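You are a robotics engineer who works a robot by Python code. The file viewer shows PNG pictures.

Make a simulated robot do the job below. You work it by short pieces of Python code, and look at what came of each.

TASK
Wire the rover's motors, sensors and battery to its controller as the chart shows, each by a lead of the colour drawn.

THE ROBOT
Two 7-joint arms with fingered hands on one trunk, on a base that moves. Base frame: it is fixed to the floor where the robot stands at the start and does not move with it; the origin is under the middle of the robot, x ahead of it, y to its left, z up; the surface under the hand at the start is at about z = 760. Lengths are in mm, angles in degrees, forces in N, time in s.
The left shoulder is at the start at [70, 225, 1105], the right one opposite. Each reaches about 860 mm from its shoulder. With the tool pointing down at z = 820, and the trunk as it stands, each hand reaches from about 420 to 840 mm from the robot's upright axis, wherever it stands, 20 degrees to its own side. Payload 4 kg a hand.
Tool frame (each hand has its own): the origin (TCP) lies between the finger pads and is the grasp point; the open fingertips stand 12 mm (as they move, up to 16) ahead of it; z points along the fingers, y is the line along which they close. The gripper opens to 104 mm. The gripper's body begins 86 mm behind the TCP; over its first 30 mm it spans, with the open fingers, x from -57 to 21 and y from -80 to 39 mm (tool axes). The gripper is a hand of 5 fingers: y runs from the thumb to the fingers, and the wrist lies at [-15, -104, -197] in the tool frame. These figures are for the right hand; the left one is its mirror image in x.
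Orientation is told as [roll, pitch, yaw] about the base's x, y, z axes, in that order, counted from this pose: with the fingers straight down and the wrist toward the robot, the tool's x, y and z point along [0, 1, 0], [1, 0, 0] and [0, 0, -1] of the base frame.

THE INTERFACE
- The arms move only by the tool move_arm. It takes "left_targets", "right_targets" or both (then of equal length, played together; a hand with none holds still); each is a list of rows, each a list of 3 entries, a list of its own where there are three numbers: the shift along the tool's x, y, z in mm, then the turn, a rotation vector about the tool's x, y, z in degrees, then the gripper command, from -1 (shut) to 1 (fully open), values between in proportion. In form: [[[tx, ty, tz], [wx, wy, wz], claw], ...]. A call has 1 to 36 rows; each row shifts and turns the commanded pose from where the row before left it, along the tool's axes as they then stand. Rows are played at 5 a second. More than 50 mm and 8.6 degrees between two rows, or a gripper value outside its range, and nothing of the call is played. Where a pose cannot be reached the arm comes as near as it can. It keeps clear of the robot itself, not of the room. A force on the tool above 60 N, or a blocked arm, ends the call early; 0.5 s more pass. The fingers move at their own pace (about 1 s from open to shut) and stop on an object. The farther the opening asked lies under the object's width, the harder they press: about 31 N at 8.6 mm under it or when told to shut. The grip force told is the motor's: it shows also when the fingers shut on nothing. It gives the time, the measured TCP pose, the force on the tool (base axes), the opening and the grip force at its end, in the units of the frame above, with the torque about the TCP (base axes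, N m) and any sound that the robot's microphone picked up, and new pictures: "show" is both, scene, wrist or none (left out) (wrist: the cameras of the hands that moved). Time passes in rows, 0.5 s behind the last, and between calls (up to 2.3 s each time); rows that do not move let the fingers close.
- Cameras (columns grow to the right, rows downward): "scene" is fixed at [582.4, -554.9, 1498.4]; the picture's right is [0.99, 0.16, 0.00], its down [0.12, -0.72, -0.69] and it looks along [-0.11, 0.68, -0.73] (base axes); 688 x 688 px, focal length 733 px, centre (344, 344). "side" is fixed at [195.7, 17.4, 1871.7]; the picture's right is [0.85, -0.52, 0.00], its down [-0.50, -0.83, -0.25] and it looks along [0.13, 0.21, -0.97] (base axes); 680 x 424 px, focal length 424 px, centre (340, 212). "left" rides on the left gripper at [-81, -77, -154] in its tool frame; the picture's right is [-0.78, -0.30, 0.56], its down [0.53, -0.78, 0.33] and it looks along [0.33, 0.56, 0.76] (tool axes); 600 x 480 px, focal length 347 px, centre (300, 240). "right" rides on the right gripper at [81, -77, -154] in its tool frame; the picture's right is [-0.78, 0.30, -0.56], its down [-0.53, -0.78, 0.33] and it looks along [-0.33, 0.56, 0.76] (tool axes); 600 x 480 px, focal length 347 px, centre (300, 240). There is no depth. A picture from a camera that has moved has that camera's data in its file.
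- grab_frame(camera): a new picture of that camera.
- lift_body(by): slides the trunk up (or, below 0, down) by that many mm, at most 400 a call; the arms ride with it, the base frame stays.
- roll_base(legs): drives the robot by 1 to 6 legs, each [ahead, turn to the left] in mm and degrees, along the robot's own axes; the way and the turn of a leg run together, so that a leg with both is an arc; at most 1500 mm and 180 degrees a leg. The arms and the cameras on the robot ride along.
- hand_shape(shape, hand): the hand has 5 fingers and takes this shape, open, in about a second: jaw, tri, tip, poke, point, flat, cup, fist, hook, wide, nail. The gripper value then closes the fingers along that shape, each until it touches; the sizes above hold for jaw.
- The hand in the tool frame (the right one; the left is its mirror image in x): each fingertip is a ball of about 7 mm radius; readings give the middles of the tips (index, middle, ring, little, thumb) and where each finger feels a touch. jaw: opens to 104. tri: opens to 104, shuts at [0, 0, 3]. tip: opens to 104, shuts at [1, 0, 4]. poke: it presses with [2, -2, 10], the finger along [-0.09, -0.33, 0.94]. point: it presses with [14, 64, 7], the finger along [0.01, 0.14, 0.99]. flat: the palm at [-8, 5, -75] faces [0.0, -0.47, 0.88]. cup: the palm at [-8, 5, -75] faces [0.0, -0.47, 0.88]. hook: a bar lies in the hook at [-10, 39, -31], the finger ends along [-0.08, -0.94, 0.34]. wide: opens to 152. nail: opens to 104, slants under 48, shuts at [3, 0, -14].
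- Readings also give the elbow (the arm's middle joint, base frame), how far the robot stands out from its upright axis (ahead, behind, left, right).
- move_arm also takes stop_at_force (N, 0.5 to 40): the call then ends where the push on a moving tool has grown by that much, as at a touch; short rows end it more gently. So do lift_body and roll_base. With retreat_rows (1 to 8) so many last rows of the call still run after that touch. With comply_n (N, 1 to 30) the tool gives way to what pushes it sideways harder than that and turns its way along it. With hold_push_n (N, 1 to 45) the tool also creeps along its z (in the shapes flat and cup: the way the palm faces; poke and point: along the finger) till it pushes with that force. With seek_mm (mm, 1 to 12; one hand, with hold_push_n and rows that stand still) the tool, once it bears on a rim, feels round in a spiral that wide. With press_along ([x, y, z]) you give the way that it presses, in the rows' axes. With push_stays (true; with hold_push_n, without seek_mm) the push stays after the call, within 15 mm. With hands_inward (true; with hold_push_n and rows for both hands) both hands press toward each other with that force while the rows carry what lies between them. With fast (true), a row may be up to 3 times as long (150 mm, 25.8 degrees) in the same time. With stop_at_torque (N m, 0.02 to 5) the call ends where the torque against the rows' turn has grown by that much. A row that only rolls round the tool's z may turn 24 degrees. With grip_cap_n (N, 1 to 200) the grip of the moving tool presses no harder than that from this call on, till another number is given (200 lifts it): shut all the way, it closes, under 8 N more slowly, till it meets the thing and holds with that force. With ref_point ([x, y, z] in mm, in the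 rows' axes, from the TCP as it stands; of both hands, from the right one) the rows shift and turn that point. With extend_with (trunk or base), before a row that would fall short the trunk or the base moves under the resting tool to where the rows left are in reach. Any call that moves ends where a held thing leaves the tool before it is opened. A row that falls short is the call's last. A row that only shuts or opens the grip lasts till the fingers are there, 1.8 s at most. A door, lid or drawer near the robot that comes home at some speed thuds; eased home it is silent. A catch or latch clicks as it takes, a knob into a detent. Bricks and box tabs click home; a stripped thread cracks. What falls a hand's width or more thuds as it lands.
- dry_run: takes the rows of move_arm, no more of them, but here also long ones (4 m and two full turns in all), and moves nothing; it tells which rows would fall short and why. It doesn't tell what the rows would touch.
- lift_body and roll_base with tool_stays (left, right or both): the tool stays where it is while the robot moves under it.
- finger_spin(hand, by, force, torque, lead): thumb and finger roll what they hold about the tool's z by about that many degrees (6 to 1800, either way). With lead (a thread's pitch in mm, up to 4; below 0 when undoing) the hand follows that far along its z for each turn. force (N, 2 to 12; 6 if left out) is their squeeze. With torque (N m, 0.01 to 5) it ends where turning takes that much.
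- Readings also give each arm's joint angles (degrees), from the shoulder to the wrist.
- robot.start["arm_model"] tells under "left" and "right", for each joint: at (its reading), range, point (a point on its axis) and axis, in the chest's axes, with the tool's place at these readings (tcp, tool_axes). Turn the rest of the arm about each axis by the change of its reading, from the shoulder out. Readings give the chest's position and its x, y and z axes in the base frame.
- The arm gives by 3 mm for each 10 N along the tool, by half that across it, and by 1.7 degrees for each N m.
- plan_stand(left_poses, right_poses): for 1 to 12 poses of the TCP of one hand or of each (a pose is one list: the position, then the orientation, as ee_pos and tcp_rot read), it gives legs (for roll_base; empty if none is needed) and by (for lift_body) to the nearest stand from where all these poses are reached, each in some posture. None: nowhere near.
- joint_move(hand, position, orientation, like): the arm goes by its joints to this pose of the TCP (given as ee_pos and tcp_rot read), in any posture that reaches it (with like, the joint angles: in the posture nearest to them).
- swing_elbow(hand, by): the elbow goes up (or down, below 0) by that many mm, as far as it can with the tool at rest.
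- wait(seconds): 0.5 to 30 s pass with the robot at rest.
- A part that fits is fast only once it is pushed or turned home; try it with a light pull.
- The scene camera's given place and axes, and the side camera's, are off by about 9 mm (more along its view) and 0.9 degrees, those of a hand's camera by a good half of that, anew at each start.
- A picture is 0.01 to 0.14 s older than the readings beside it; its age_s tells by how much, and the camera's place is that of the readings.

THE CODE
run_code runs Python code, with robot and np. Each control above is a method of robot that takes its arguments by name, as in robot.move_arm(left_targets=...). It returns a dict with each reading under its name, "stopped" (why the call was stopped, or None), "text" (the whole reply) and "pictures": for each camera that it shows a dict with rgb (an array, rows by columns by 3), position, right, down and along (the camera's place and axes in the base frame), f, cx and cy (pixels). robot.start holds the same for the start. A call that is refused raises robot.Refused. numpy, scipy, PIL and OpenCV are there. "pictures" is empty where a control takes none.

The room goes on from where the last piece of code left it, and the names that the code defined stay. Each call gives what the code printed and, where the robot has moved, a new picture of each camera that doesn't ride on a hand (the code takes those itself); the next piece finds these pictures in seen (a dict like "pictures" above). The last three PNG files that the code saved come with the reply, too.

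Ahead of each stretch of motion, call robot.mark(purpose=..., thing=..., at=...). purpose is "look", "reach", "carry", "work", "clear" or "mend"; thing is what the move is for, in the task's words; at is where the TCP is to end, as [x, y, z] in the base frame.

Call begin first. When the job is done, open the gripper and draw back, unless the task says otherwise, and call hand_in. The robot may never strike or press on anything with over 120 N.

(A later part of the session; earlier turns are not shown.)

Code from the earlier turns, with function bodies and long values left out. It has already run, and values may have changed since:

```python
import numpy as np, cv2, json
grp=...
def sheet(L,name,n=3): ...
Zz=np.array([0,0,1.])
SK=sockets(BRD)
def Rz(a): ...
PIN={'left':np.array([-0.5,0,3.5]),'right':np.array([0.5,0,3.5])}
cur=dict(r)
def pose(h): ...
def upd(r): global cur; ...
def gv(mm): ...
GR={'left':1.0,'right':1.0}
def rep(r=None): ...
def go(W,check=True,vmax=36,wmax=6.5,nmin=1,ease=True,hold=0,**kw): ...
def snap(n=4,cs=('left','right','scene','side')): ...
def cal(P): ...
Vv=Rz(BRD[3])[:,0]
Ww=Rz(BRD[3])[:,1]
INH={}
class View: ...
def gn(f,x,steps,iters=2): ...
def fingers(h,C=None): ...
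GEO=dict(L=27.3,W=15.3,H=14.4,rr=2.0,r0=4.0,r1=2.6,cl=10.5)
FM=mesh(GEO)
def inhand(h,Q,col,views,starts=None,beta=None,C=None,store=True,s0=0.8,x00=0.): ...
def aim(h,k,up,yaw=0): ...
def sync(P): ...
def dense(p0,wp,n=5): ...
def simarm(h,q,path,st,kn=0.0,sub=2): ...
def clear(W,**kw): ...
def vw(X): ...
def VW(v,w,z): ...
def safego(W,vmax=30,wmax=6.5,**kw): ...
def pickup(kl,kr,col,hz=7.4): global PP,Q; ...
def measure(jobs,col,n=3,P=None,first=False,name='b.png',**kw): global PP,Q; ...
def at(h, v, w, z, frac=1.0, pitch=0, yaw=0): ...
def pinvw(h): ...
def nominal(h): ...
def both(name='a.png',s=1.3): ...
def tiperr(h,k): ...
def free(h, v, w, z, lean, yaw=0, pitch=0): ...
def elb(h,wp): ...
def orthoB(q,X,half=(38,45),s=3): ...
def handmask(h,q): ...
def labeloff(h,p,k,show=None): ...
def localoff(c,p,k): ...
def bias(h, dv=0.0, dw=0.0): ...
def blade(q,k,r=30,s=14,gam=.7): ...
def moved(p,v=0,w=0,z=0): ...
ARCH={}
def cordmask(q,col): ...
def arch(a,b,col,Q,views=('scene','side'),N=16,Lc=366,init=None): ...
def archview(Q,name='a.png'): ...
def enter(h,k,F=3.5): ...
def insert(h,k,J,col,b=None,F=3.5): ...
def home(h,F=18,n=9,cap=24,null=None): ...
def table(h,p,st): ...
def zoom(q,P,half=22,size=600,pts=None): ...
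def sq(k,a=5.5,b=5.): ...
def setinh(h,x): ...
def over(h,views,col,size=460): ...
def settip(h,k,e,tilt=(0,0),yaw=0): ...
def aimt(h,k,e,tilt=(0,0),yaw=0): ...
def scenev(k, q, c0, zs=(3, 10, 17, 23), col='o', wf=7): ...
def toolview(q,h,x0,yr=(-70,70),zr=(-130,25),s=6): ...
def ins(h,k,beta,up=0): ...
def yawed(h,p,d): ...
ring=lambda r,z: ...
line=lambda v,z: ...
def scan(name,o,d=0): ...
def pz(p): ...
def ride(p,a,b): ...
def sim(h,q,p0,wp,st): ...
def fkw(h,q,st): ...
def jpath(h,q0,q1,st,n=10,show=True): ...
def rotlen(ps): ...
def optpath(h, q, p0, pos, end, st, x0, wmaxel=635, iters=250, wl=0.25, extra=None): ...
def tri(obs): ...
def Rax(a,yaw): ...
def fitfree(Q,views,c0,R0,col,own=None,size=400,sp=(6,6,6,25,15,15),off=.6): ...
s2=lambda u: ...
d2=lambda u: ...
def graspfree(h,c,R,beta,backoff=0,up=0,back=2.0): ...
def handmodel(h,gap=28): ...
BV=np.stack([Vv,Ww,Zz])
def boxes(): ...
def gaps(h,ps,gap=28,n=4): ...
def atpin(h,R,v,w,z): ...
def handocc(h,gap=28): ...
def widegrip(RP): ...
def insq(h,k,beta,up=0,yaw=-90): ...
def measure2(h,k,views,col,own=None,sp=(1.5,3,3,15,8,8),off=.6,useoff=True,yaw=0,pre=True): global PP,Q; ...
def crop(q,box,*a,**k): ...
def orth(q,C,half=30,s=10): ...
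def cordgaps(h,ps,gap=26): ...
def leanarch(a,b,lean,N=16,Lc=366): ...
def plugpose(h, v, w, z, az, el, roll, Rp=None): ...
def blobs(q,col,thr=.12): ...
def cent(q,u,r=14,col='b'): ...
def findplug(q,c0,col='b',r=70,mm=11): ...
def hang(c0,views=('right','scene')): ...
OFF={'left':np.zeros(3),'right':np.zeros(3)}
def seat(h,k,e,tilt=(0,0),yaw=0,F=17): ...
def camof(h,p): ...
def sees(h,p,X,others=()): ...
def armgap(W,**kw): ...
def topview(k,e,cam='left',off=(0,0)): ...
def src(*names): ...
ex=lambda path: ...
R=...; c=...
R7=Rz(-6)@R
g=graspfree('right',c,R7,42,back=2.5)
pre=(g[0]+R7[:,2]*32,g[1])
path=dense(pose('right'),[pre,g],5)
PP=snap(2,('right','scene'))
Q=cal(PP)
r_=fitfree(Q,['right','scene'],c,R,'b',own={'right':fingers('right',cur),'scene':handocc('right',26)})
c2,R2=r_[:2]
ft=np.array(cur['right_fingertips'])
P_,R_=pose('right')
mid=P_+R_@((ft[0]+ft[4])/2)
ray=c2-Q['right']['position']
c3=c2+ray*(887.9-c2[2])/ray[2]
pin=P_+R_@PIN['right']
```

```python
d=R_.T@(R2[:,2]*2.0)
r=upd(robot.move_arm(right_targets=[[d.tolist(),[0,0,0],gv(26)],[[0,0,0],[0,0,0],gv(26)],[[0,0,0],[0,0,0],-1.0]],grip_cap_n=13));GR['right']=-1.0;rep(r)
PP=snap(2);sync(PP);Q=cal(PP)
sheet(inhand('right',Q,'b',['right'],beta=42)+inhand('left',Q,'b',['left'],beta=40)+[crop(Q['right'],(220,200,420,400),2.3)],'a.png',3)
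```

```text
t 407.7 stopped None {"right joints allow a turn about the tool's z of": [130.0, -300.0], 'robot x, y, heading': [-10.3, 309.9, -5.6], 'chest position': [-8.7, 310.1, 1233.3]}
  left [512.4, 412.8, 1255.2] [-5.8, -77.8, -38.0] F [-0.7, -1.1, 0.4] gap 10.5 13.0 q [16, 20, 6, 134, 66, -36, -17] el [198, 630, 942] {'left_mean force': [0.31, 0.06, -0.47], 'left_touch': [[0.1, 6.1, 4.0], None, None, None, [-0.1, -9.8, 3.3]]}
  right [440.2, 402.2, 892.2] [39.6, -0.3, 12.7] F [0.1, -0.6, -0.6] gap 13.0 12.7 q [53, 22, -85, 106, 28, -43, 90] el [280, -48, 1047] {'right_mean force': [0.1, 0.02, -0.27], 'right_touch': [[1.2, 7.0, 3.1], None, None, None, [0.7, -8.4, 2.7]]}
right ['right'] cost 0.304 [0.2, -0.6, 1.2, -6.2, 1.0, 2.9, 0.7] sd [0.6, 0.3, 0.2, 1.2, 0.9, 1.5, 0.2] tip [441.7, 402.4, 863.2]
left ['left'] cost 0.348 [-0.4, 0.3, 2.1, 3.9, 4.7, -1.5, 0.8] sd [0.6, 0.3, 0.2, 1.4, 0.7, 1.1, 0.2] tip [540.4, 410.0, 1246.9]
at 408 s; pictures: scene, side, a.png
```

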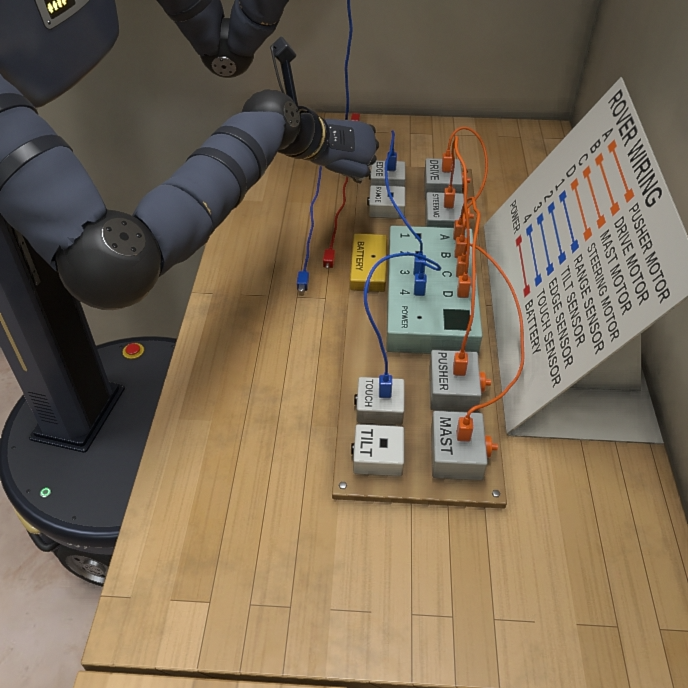

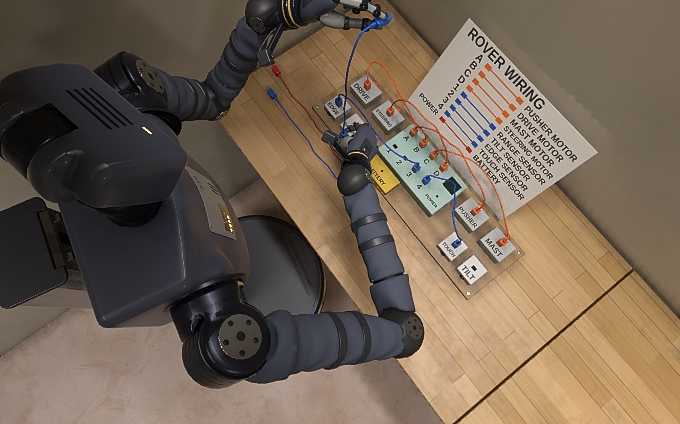

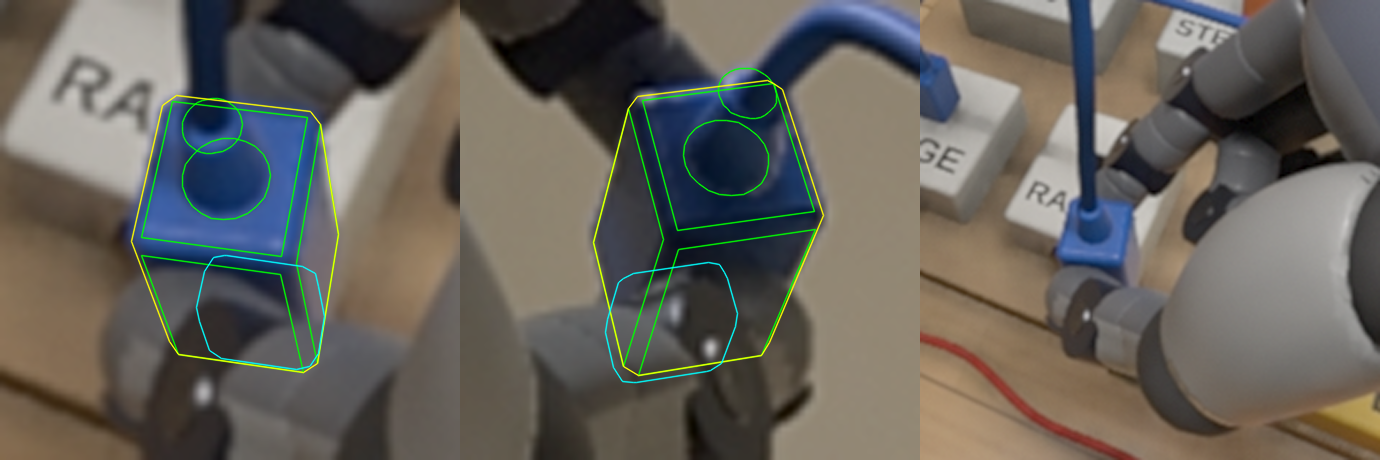

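```python
Q=cal(snap(3));
arch('s4','TOUCH','b',Q,views=('scene','side'),init=ARCH[('s4','TOUCH')])
for k in[('D','STEERING'),('A','PUSHER')]: print(k,[vw(p) for p in ARCH[k][::2]])
OFF['left']=np.zeros(3);OFF['right']=np.zeros(3)
def relief(h,p):
    c,Rp,_=INH[h];a=p[1]@Rp[:,0];return p[0]+p[1]@c-25*a,-a
def need(pl,pr,r=20):
    (A,da),(B,db)=relief('left',pl),relief('right',pr);d=np.linalg.norm(B-A);u=(B-A)/d
    ta,tb=np.arccos(da@u),np.arccos(-db@u);return round(d+r*(ta-np.sin(ta)+tb-np.sin(tb)))
print('now',need(pose('left'),pose('right')),'final',need(aim('left','s2',-12),aim('right','TILT',-12)))
WL=[at('left',545,352,1185,.3),at('left',535,320,1085,.65),at('left',535,270,1010,.92),at('left',560,242,968),at('left',574,237,900),aim('left','s2',8)]
WR=[at('right',462,285,905,.5),at('right',460,150,965),at('right',488,15,1008),at('right',545,-60,985),at('right',548,-68,935),at('right',548,-70,885)]
pl,pr=dense(pose('left'),WL,3),dense(pose('right'),WR,3)
print([need(a,b) for a,b in zip(pl,pr)])
for i,(a,b) in enumerate(zip(pl,pr)):
    if i%3==2 or i>8: print(i,{k:v for k,v in cordgaps('left',[a],13).items() if v<30},{k:v for k,v in cordgaps('right',[b],13).items() if v<30})
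print(gaps('left',pl,13),gaps('right',pr,13))
W={'left':WL,'right':WR};print(clear(W,vmax=30),armgap(W,vmax=30))
```

```text
s4 TOUCH cost 34 [[588, 152, 850], [585, 139, 893], [583, 110, 927], [572, 72, 949], [542, 44, 966], [518, 9, 959], [522, -15, 924], [538, -19, 882], [545, -22, 838]]
('D', 'STEERING') [[648, 152, 850], [644, 162, 894], [639, 181, 935], [634, 215, 965], [627, 258, 974], [629, 301, 962], [632, 334, 931], [634, 354, 890], [637, 363, 846]]
('A', 'PUSHER') [[648, 278, 850], [646, 259, 890], [649, 226, 921], [648, 185, 940], [649, 140, 947], [644, 95, 940], [643, 52, 923], [642, 20, 891], [637, 13, 846]]
now 359 final 359
[338, 320, 305, 272, 249, 239, 243, 258, 282, 296, 311, 326, 328, 330, 332, 333, 334, 336]
2 {} {'s3-EDGE': 27}
5 {} {}
8 {} {}
9 {} {}
10 {} {}
11 {} {}
12 {'D-STEERING': 22, 's3-EDGE': 27} {}
13 {'D-STEERING': 18, 's3-EDGE': 14} {}
14 {'D-STEERING': 17, 's3-EDGE': 6} {}
15 {'D-STEERING': 17, 's3-EDGE': 3} {}
16 {'A-PUSHER': 22, 'D-STEERING': 23, 's3-EDGE': -6} {}
17 {'B-DRIVE': 29, 'A-PUSHER': 16, 'D-STEERING': 24, 's3-EDGE': -14} {}
[('relief A', 19), ('plug A', 21), ('relief B', 24), ('plug B', 26)] [('relief TOUCH', 57), ('plug TOUCH', 65), ('relief MAST', 69), ('plug MAST', 76)]
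23 rows; cam-cam 197 wr-wr 366 cam-other 260 pin-pin [362, 325, 287, 246, 223, 226, 243, 269, 299, 307, 311, 314] 314
   left cam zmin 1021 wall gap hand 151 elbow 72 margin 4 q end [6, -9, -3, 99, 17, -55, 27] el [176, 453, 912]
   right cam zmin 1069 wall gap hand 406 elbow 759 margin 19 q end [55, 60, -75, 79, 119, -32, 1] el [143, -225, 1133]
True [148, 156, 163, 171, 172, 177, 186, 193, 193, 197, 203, 211, 224, 238, 253, 269, 283, 289, 291, 293, 295, 297, 297]
at 408 s; pictures: scene, side
```

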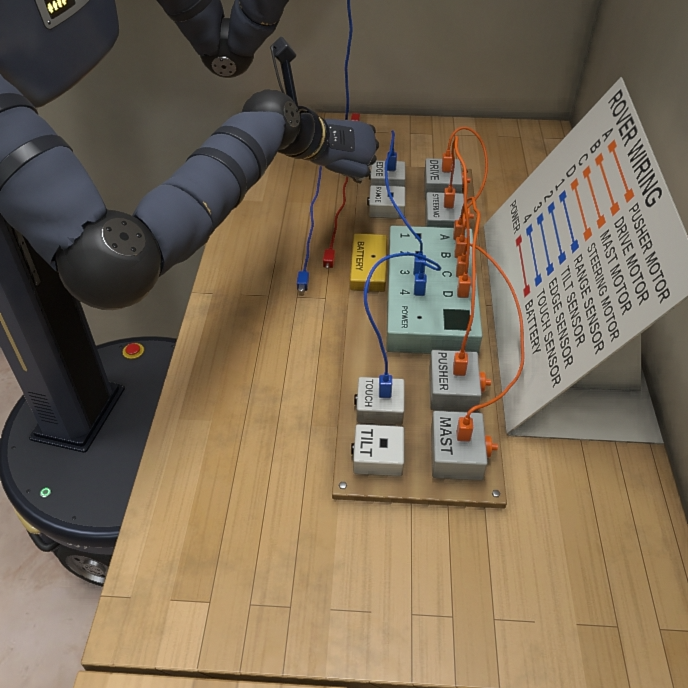

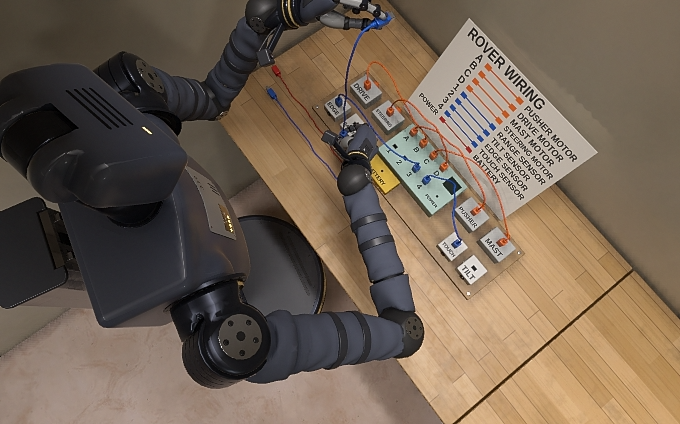

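```python
WL=[at('left',572,345,1190,.3),at('left',562,312,1090,.65),at('left',552,268,1015,.92),at('left',562,242,968),at('left',578,237,895)]
WR=[at('right',462,285,905,.5),at('right',460,150,965),at('right',490,15,1008),at('right',568,-58,990),at('right',582,-70,925)]
pl,pr=dense(pose('left'),WL,3),dense(pose('right'),WR,3)
print([need(a,b) for a,b in zip(pl,pr)])
print(cordgaps('left',pl,13),cordgaps('right',pr,13))
W={'left':WL,'right':WR}
robot.mark(purpose='carry',thing='blue lead to socket 2 and TILT sensor',at=aim('left','s2',8)[0].tolist())
safego(W,vmax=30,hold=1)
Q=cal(snap(2))
sheet([crop(Q['scene'],(300,130,560,470),1.9),crop(Q['side'],(330,80,530,300),3),crop(Q['left'],(0,0,600,480),1.1),crop(Q['right'],(0,0,600,480),1.1)],'a.png',2)
```

```text
[341, 326, 313, 279, 255, 244, 246, 260, 283, 294, 308, 325, 327, 330, 332]
{'C-MAST': 77, 's4-TOUCH': 86, 'B-DRIVE': 63, 'A-PUSHER': 35, 'D-STEERING': 14, 's3-EDGE': 8} {'C-MAST': 81, 's4-TOUCH': 36, 'B-DRIVE': 155, 'A-PUSHER': 101, 'D-STEERING': 108, 's3-EDGE': 15}
22 rows; cam-cam 196 wr-wr 366 cam-other 259 pin-pin [364, 335, 301, 259, 232, 230, 244, 266, 289, 305, 310] 310
   left cam zmin 1069 wall gap hand 152 elbow 73 margin 9 q end [7, -10, -4, 107, 14, -63, 31] el [177, 446, 914]
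   right cam zmin 1072 wall gap hand 406 elbow 759 margin 19 q end [61, 57, -74, 75, 116, -37, 5] el [168, -219, 1143]
t 413.0 stopped None {"left joints allow a turn about the tool's z of": [40.0, -50.0], "right joints allow a turn about the tool's z of": [130.0, -60.0], 'robot x, y, heading': [-10.3, 309.9, -5.6], 'chest position': [-8.3, 310.2, 1231.1]}
  left [553.8, 292.1, 898.5] [-44.8, -1.4, 9.4] F [-0.1, 0.2, -0.3] gap 10.0 13.0 q [13, 12, -23, 107, 17, -57, 59] el [176, 578, 923] {'left_touch': [[-1.4, 6.3, 4.1], None, None, None, [0.1, -9.6, 2.9]]}
  right [584.6, -16.5, 927.1] [41.0, 2.5, -0.9] F [-0.3, 0.2, 0.4] gap 11.8 13.8 q [61, 57, -75, 76, 116, -37, 6] el [185, -205, 1141] {'right_touch': [[2.0, 8.0, 4.0], None, None, None, [2.4, -8.0, 3.2]]}
at 413 s; pictures: scene, side, a.png
```

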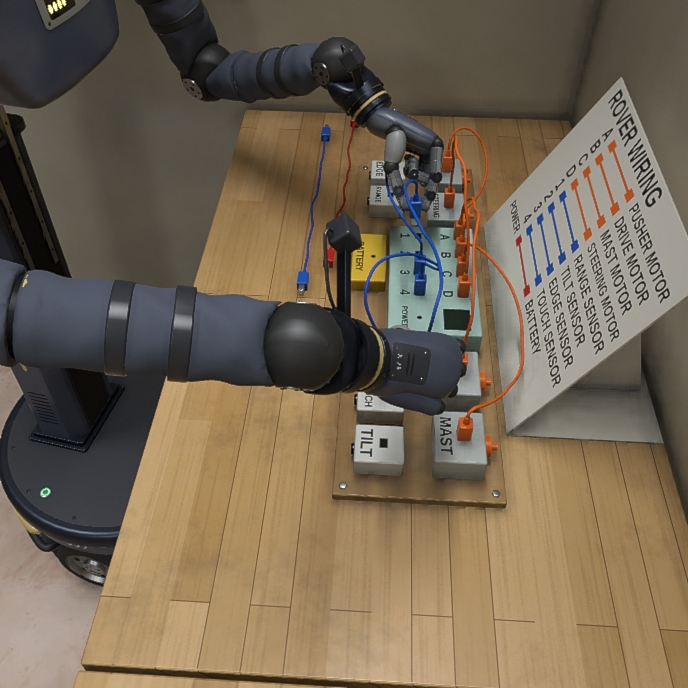

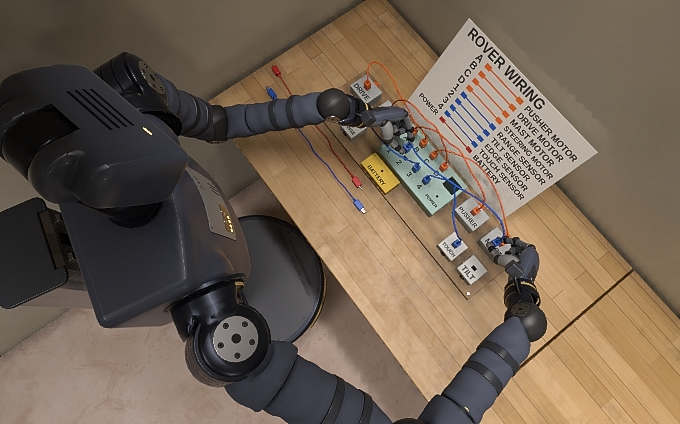

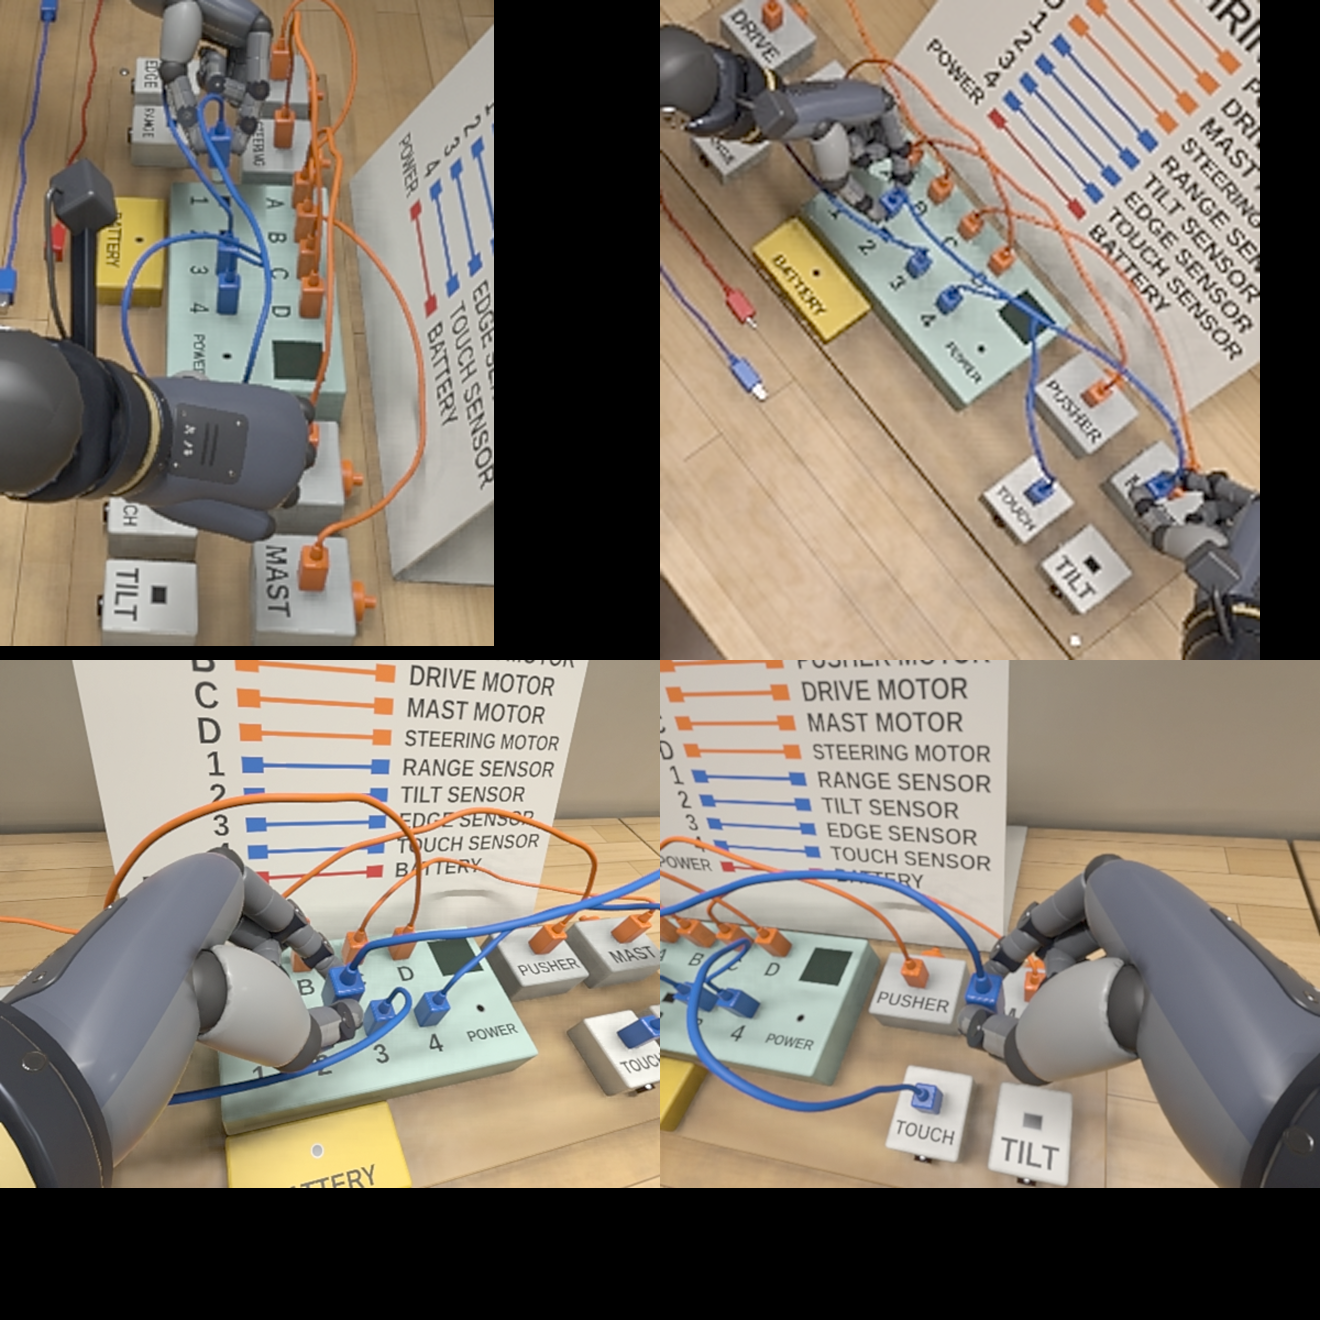

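```python
PP=snap(3);sync(PP);Q=cal(PP)
L=inhand('left',Q,'b',['left','scene'],[INH['left'][2],np.zeros(6)],beta=40)+inhand('right',Q,'b',['right'],[INH['right'][2],np.zeros(6)],beta=42)
sheet(L,'a.png',3)
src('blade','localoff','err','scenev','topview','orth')
```

```text
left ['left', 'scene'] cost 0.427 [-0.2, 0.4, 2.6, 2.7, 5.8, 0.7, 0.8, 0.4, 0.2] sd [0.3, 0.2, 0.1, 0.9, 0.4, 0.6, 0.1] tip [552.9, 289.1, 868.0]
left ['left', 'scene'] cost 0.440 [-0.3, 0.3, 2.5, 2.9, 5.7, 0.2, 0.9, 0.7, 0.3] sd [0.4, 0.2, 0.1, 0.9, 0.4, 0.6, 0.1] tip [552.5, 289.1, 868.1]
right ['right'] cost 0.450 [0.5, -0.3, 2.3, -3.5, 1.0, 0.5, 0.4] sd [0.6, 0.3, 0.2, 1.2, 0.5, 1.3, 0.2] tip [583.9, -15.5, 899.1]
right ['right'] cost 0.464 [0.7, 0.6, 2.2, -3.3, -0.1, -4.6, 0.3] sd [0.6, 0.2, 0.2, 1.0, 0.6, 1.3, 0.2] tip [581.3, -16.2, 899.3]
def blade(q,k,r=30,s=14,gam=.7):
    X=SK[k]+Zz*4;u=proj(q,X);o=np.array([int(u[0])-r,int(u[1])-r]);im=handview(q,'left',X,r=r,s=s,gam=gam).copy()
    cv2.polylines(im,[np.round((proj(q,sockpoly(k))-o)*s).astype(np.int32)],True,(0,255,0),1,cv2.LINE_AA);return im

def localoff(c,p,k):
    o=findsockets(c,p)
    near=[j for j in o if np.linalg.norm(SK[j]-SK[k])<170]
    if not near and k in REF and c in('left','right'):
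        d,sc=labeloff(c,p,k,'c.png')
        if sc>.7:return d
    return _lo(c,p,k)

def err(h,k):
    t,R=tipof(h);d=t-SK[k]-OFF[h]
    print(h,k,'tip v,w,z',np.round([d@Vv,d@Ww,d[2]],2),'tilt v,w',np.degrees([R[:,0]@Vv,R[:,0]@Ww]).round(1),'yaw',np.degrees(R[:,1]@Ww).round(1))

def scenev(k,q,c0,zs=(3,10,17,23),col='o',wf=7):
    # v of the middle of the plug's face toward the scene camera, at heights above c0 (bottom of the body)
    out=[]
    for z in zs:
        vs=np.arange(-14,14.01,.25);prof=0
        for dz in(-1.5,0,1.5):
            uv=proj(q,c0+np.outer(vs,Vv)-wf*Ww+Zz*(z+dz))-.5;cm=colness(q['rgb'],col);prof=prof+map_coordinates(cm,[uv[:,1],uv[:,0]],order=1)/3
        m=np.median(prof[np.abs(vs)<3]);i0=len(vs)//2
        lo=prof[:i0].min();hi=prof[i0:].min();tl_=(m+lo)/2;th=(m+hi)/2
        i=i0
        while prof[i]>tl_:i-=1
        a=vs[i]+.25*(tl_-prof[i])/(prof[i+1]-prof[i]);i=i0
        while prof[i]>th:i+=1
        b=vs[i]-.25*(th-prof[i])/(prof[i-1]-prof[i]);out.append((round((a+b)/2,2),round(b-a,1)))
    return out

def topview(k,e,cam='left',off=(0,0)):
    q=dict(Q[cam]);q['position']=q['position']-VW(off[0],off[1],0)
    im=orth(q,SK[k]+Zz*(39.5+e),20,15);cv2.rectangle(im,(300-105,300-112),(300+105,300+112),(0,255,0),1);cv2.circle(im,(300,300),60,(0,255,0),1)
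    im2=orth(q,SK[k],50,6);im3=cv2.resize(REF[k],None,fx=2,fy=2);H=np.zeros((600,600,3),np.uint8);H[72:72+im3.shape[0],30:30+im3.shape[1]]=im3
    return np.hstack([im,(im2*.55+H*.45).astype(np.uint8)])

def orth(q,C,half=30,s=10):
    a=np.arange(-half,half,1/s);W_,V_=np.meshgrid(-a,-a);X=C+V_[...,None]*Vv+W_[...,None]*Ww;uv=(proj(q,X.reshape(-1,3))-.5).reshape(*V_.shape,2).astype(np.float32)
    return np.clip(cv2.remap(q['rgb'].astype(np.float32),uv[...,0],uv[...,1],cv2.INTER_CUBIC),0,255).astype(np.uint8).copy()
at 413 s; pictures: a.png
```

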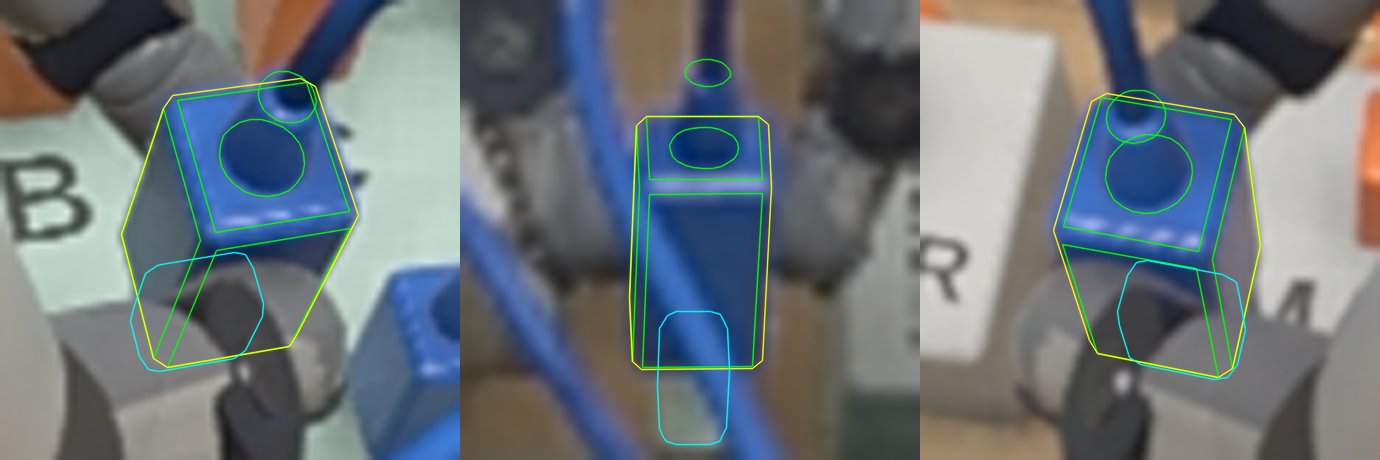

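```python
WL=[moved(aim('left','s2',30),-3,0,0),aim('left','s2',8)]
WR=[at('right',580,-71,900),at('right',572,-72,878)]
pl,pr=dense(pose('left'),WL,3),dense(pose('right'),WR,3)
print([need(a,b) for a,b in zip(pl,pr)],cordgaps('right',pr,13),gaps('right',pr,13),gaps('left',pl,13))
go({'left':WL,'right':WR},vmax=10,stop_at_force=4,hold=1)
J={'left':('s2',['left','right','scene'])}
measure(J,'b')
sheet([crop(Q['scene'],(340,160,500,360),3),crop(Q['side'],(370,110,510,270),3.7),crop(Q['left'],(0,0,600,480),1.1),crop(Q['right'],(0,0,600,480),1.1)],'a.png',2)
```

```text
[331, 332, 333, 333, 334, 334] {'C-MAST': 52, 's4-TOUCH': 49, 'B-DRIVE': 310, 'A-PUSHER': 95, 'D-STEERING': 228, 's3-EDGE': 258} [('relief MAST', 47), ('plug MAST', 54), ('relief TOUCH', 54), ('plug TOUCH', 61)] [('relief A', 17), ('plug A', 19), ('relief B', 24), ('plug B', 26)]
t 415.9 stopped None {"left joints allow a turn about the tool's z of": [30.0, -60.0], "right joints allow a turn about the tool's z of": [130.0, -50.0], 'robot x, y, heading': [-10.3, 309.9, -5.6], 'chest position': [-8.5, 310.1, 1231.2]}
  left [565.2, 294.0, 849.6] [-45.7, 0.7, 8.0] F [0.1, -0.6, -0.3] gap 10.0 13.3 q [13, 13, -24, 98, 22, -49, 54] el [178, 587, 918] {'left_touch': [[-0.7, 5.6, 4.5], None, None, None, [0.1, -10.5, 3.3]]}
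  right [577.0, -22.6, 878.5] [41.1, 0.8, 1.9] F [0.0, -0.2, 0.0] gap 11.2 12.6 q [53, 54, -69, 70, 122, -37, -8] el [185, -191, 1112] {'right_touch': [[2.1, 7.8, 4.2], None, None, None, [1.7, -8.2, 3.6]]}
left sees ['POWER'] offset [ 0.15  0.79 -0.16] res 0.29
right sees ['POWER'] offset [-0.04 -0.78 -0.18] res 0.28
left ['left', 'scene'] cost 0.359 [-0.2, 0.3, 2.6, 2.8, 6.2, -0.3, 0.7, -0.3, 0.4] sd [0.4, 0.2, 0.1, 0.9, 0.6, 0.7, 0.1] tip [563.5, 290.2, 819.8]
left s2 tip v,w,z [ 0.25 -0.02  8.12] tilt v,w [-0.9  0.4] yaw -0.2
at 416 s; pictures: scene, side, b.png, a.png
```

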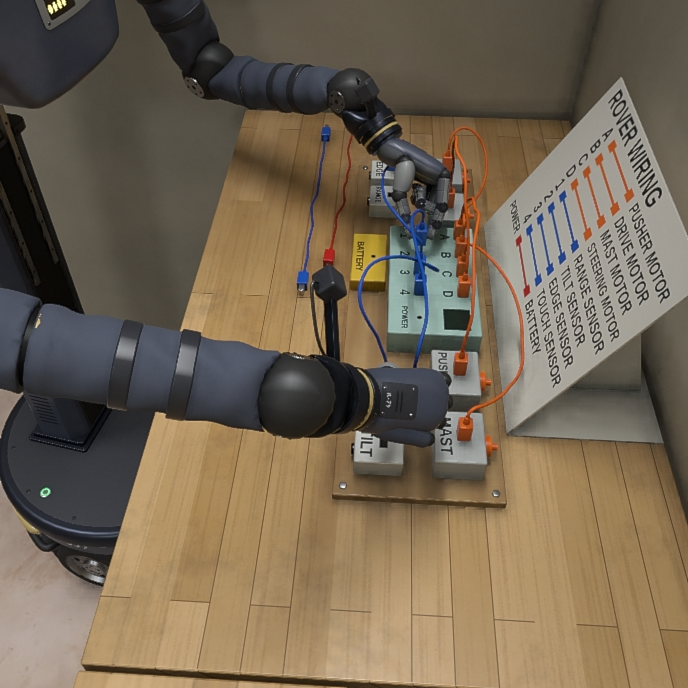

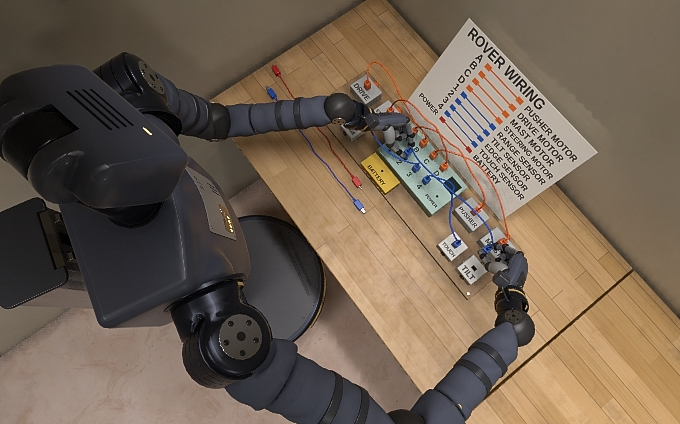

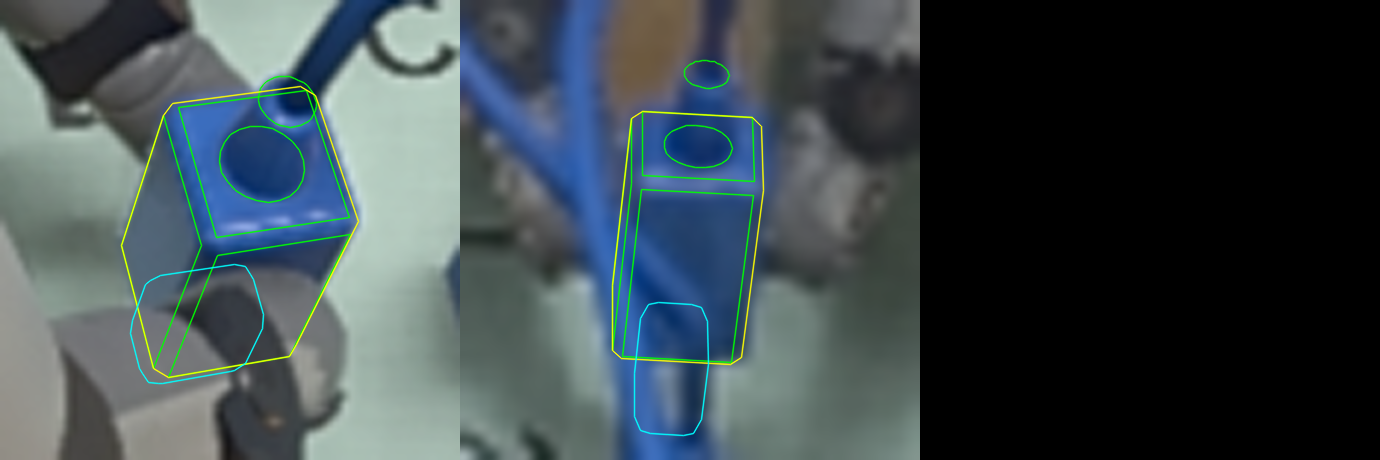

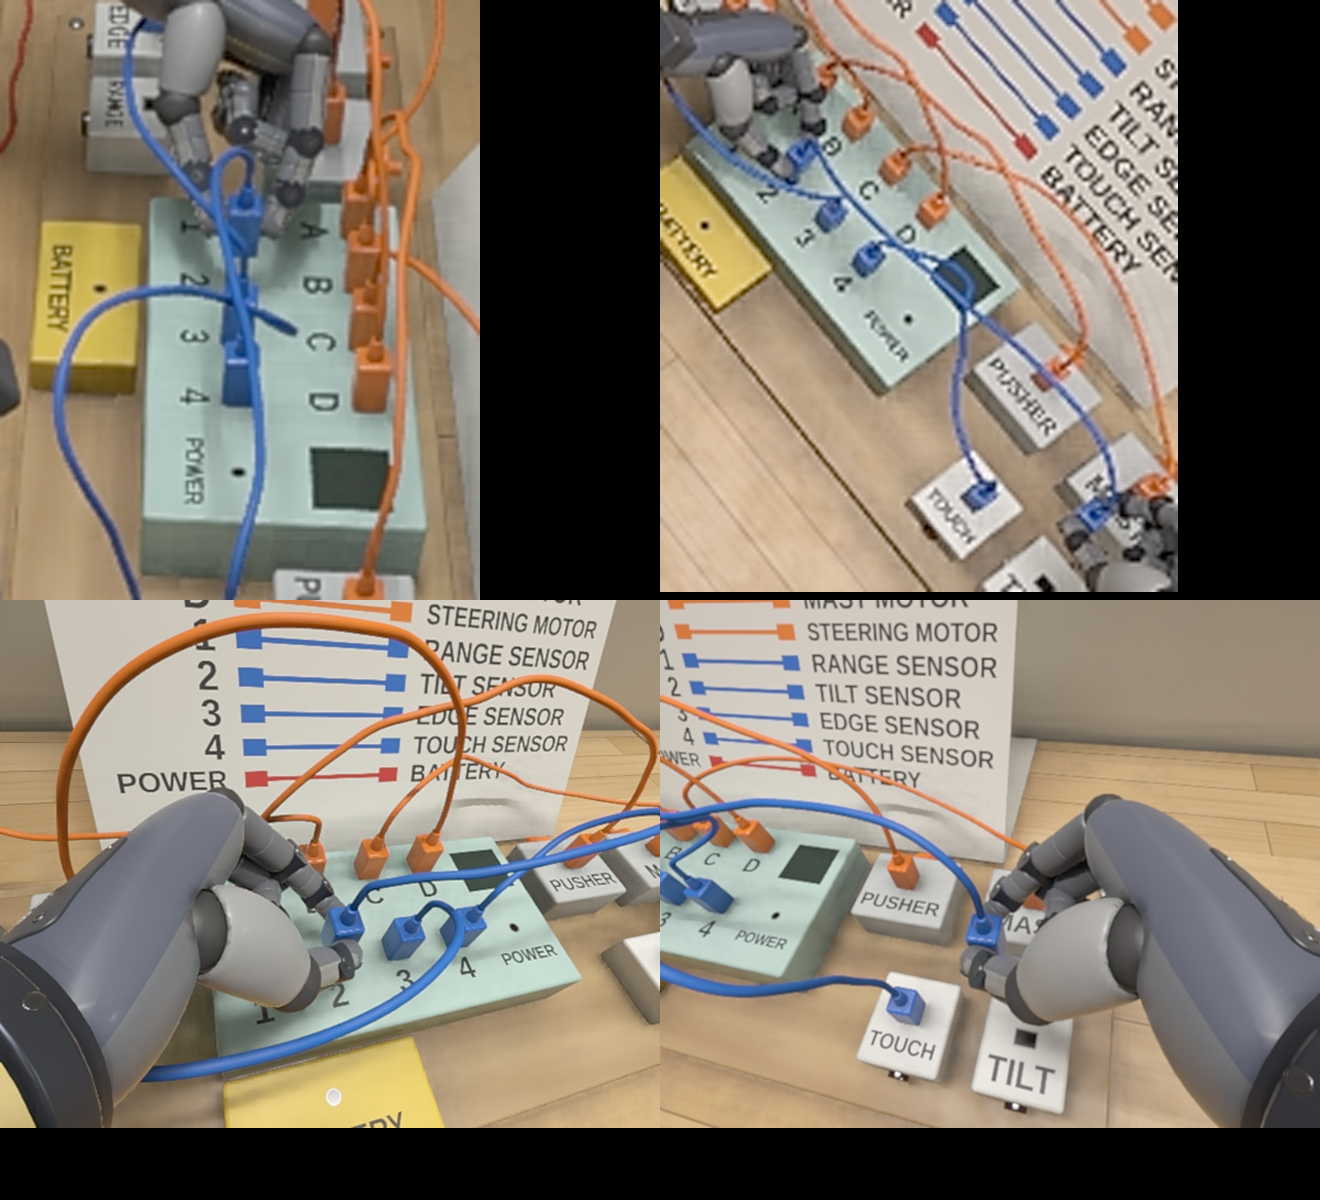

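```python
INH0=INH['left']
go({'left':[aimt('left','s2',(-0.2,0,2.4))]},vmax=5,stop_at_force=3,hold=1,check=False)
J={'left':('s2',['left'])}
measure(J,'b')
sheet([blade(Q['scene'],'s2',r=22,s=14),crop(Q['left'],(200,200,500,440),2.4)],'a.png',2)
print(scenev('s2',Q['scene'],SK['s2']+Zz*(12.5+tiperr('left','s2')[2]),zs=(17,21,24),col='b'))
```

```text
t 416.9 stopped None {"left joints allow a turn about the tool's z of": [30.0, -50.0], 'robot x, y, heading': [-10.3, 309.9, -5.6], 'chest position': [-8.4, 310.2, 1231.2]}
  left [564.0, 295.4, 843.3] [-46.1, 0.2, 8.0] F [0.5, -0.3, 1.3] gap 10.0 12.8 q [12, 13, -24, 98, 22, -47, 54] el [173, 585, 916] {'left_touch': [[-1.2, 5.5, 3.8], None, None, None, [0.7, -10.1, 3.0]]}
  right [577.2, -22.5, 878.5] [41.1, 0.8, 1.9] F [0.3, -0.4, 0.4] gap 11.2 13.2 q [53, 54, -69, 70, 122, -37, -8] el [185, -191, 1112] {'right_touch': [[1.7, 7.6, 3.9], None, None, None, [1.5, -7.6, 3.0]]}
left sees ['POWER'] offset [ 0.11  0.86 -0.18] res 0.31
left ['left'] cost 0.331 [-0.7, 0.1, 2.5, 3.1, 6.2, 1.0, 0.7] sd [0.5, 0.2, 0.2, 1.0, 0.8, 1.1, 0.1] tip [563.3, 290.3, 813.2]
left s2 tip v,w,z [0.02 0.08 1.51] tilt v,w [1.  0.1] yaw -0.5
[(np.float64(-2.67), np.float64(18.9)), (np.float64(-2.97), np.float64(19.3)), (np.float64(-3.04), np.float64(20.4))]
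at 417 s; pictures: scene, side, b.png, a.png
```

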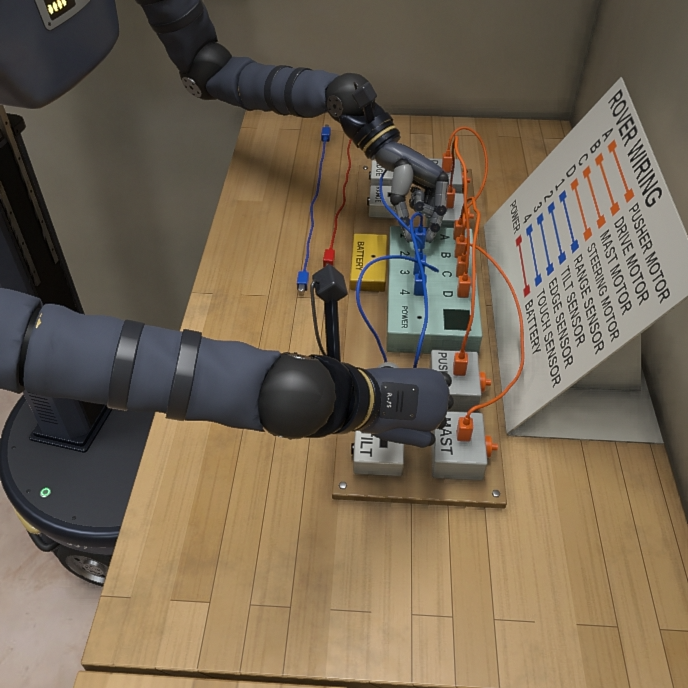

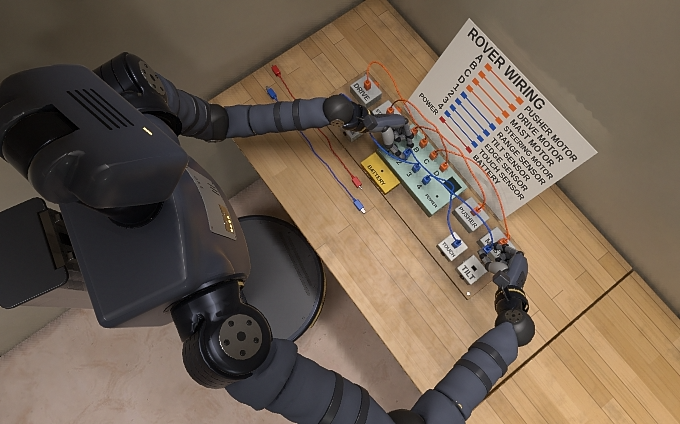

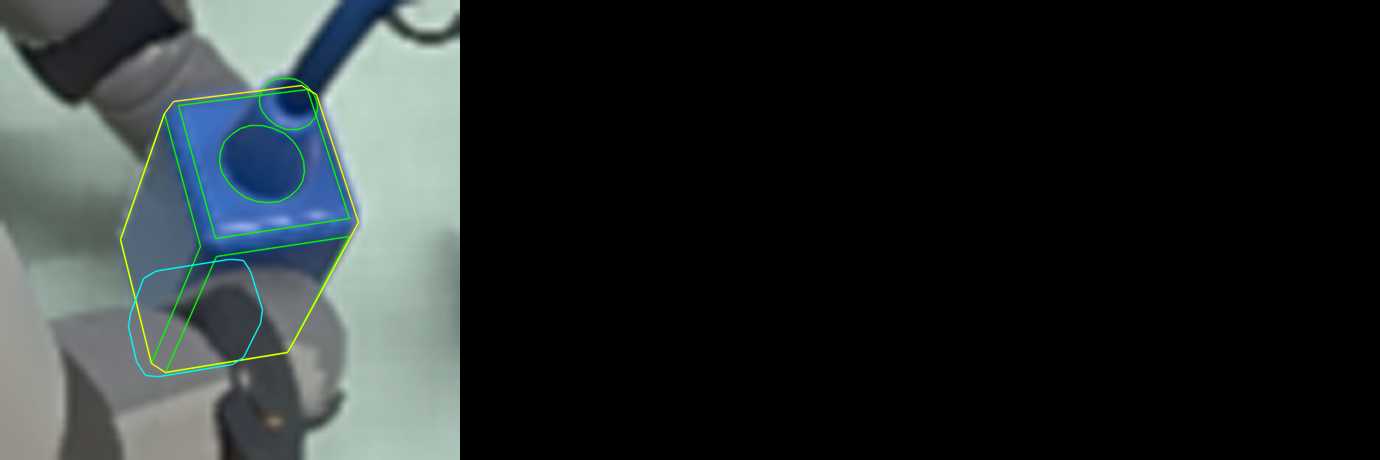

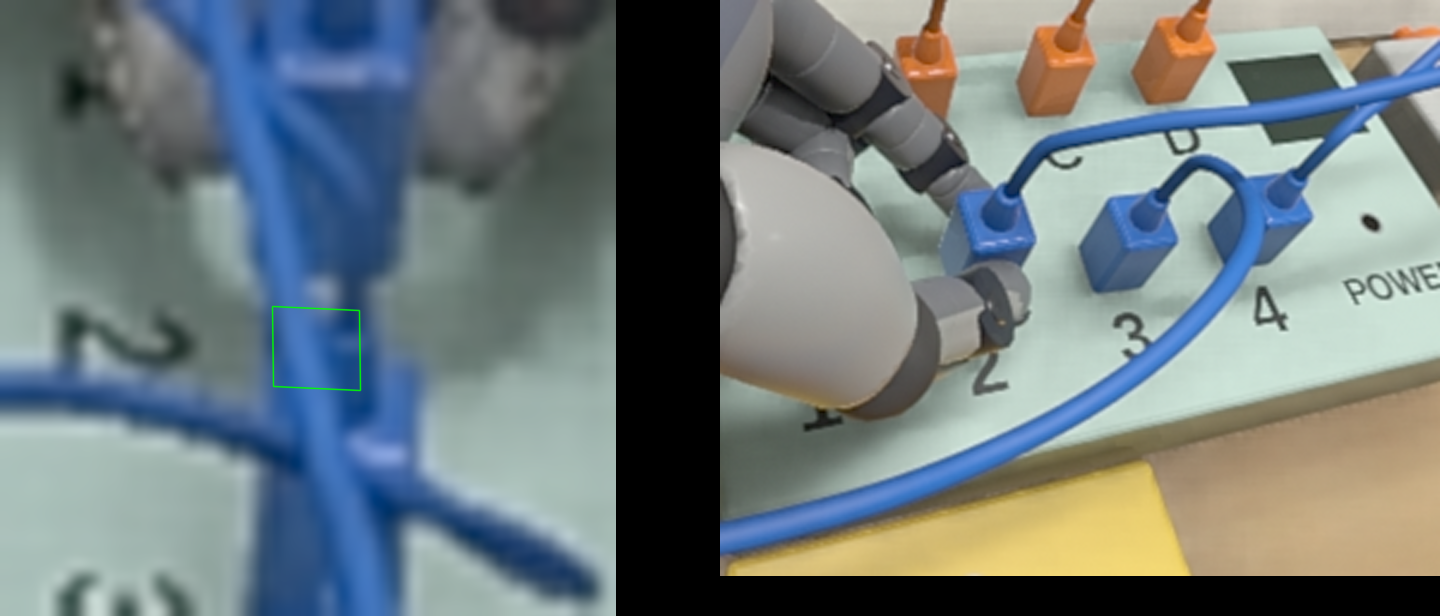

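```python
def plugoff(cn,ks,Q):
    R=np.stack([-Zz,Vv,np.cross(-Zz,Vv)],1);out=[]
    for k in ks:
        col='o' if (k in('A','B','C','D') or grp.get(k)=='mot') else 'b';c=lambda x:SK[k]+Zz*13.65+Vv*x[0]+Ww*x[1];x=np.zeros(2);v=View(Q[cn],cn,c(x),col)
        for i in range(3):
            v.prep(c(x),R,FM,GEO,2.5);x,sd,_=gn(lambda x:v.res(c(x),R,FM)/50,x,np.array([.3,.3]),2)
        print(cn,k,'appears at v,w',x.round(2));out.append(v.show(c(x),R,FM,300))
    return out
sheet(plugoff('left',['s3','C','D'],Q),'a.png',3)
```

```text
left s3 appears at v,w [-0.05 -0.31]
left C appears at v,w [-0.21 -0.29]
left D appears at v,w [-0.53  0.73]
at 417 s; pictures: a.png
```

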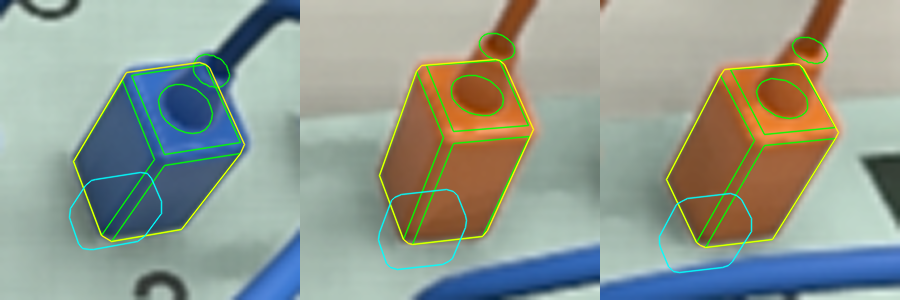

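```python
ok=seat('left','s2',(0.0,0.1,1.8));print(ok)
```

```text
t 418.8 stopped stopped in row 5 (left hand): the force on the tool changed by as much as was asked; the commanded pose now lies on the row's line, as far along as the tool got {"left joints allow a turn about the tool's z of": [30.0, -50.0], 'robot x, y, heading': [-10.3, 309.9, -5.6], 'chest position': [-8.6, 310.2, 1231.1], 'stopped in row 5 (left hand)': "the force on the tool changed by as much as was asked; the commanded pose now lies on the row's line, as far along as the tool got"}
  left [564.4, 293.9, 838.0] [-46.2, 0.1, 8.3] F [0.7, -0.8, 1.2] gap 10.0 12.7 q [12, 13, -24, 96, 22, -46, 54] el [174, 584, 919] {'left_touch': [[-0.7, 5.7, 5.0], None, None, None, [-1.2, -9.8, 2.8]]}
  right [577.0, -22.5, 878.5] [41.1, 0.8, 1.9] F [0.3, -0.6, -0.7] gap 11.2 12.9 q [53, 54, -69, 70, 122, -37, -8] el [185, -191, 1112] {'right_touch': [[2.0, 7.6, 3.5], None, None, None, [2.5, -8.0, 2.6]]}
entered 4.5
left home: heard snap F [-0.9, 1.8, 16.6] grip 23.8 sank 8.5 z 827.8 None rot [-47.0, -0.8, 8.4]
left pull: force [-1.9, -1.7, -6.8] [-0.72, -0.1, 0.34] rose 2.7 None None
True
at 422 s; pictures: scene, side
```

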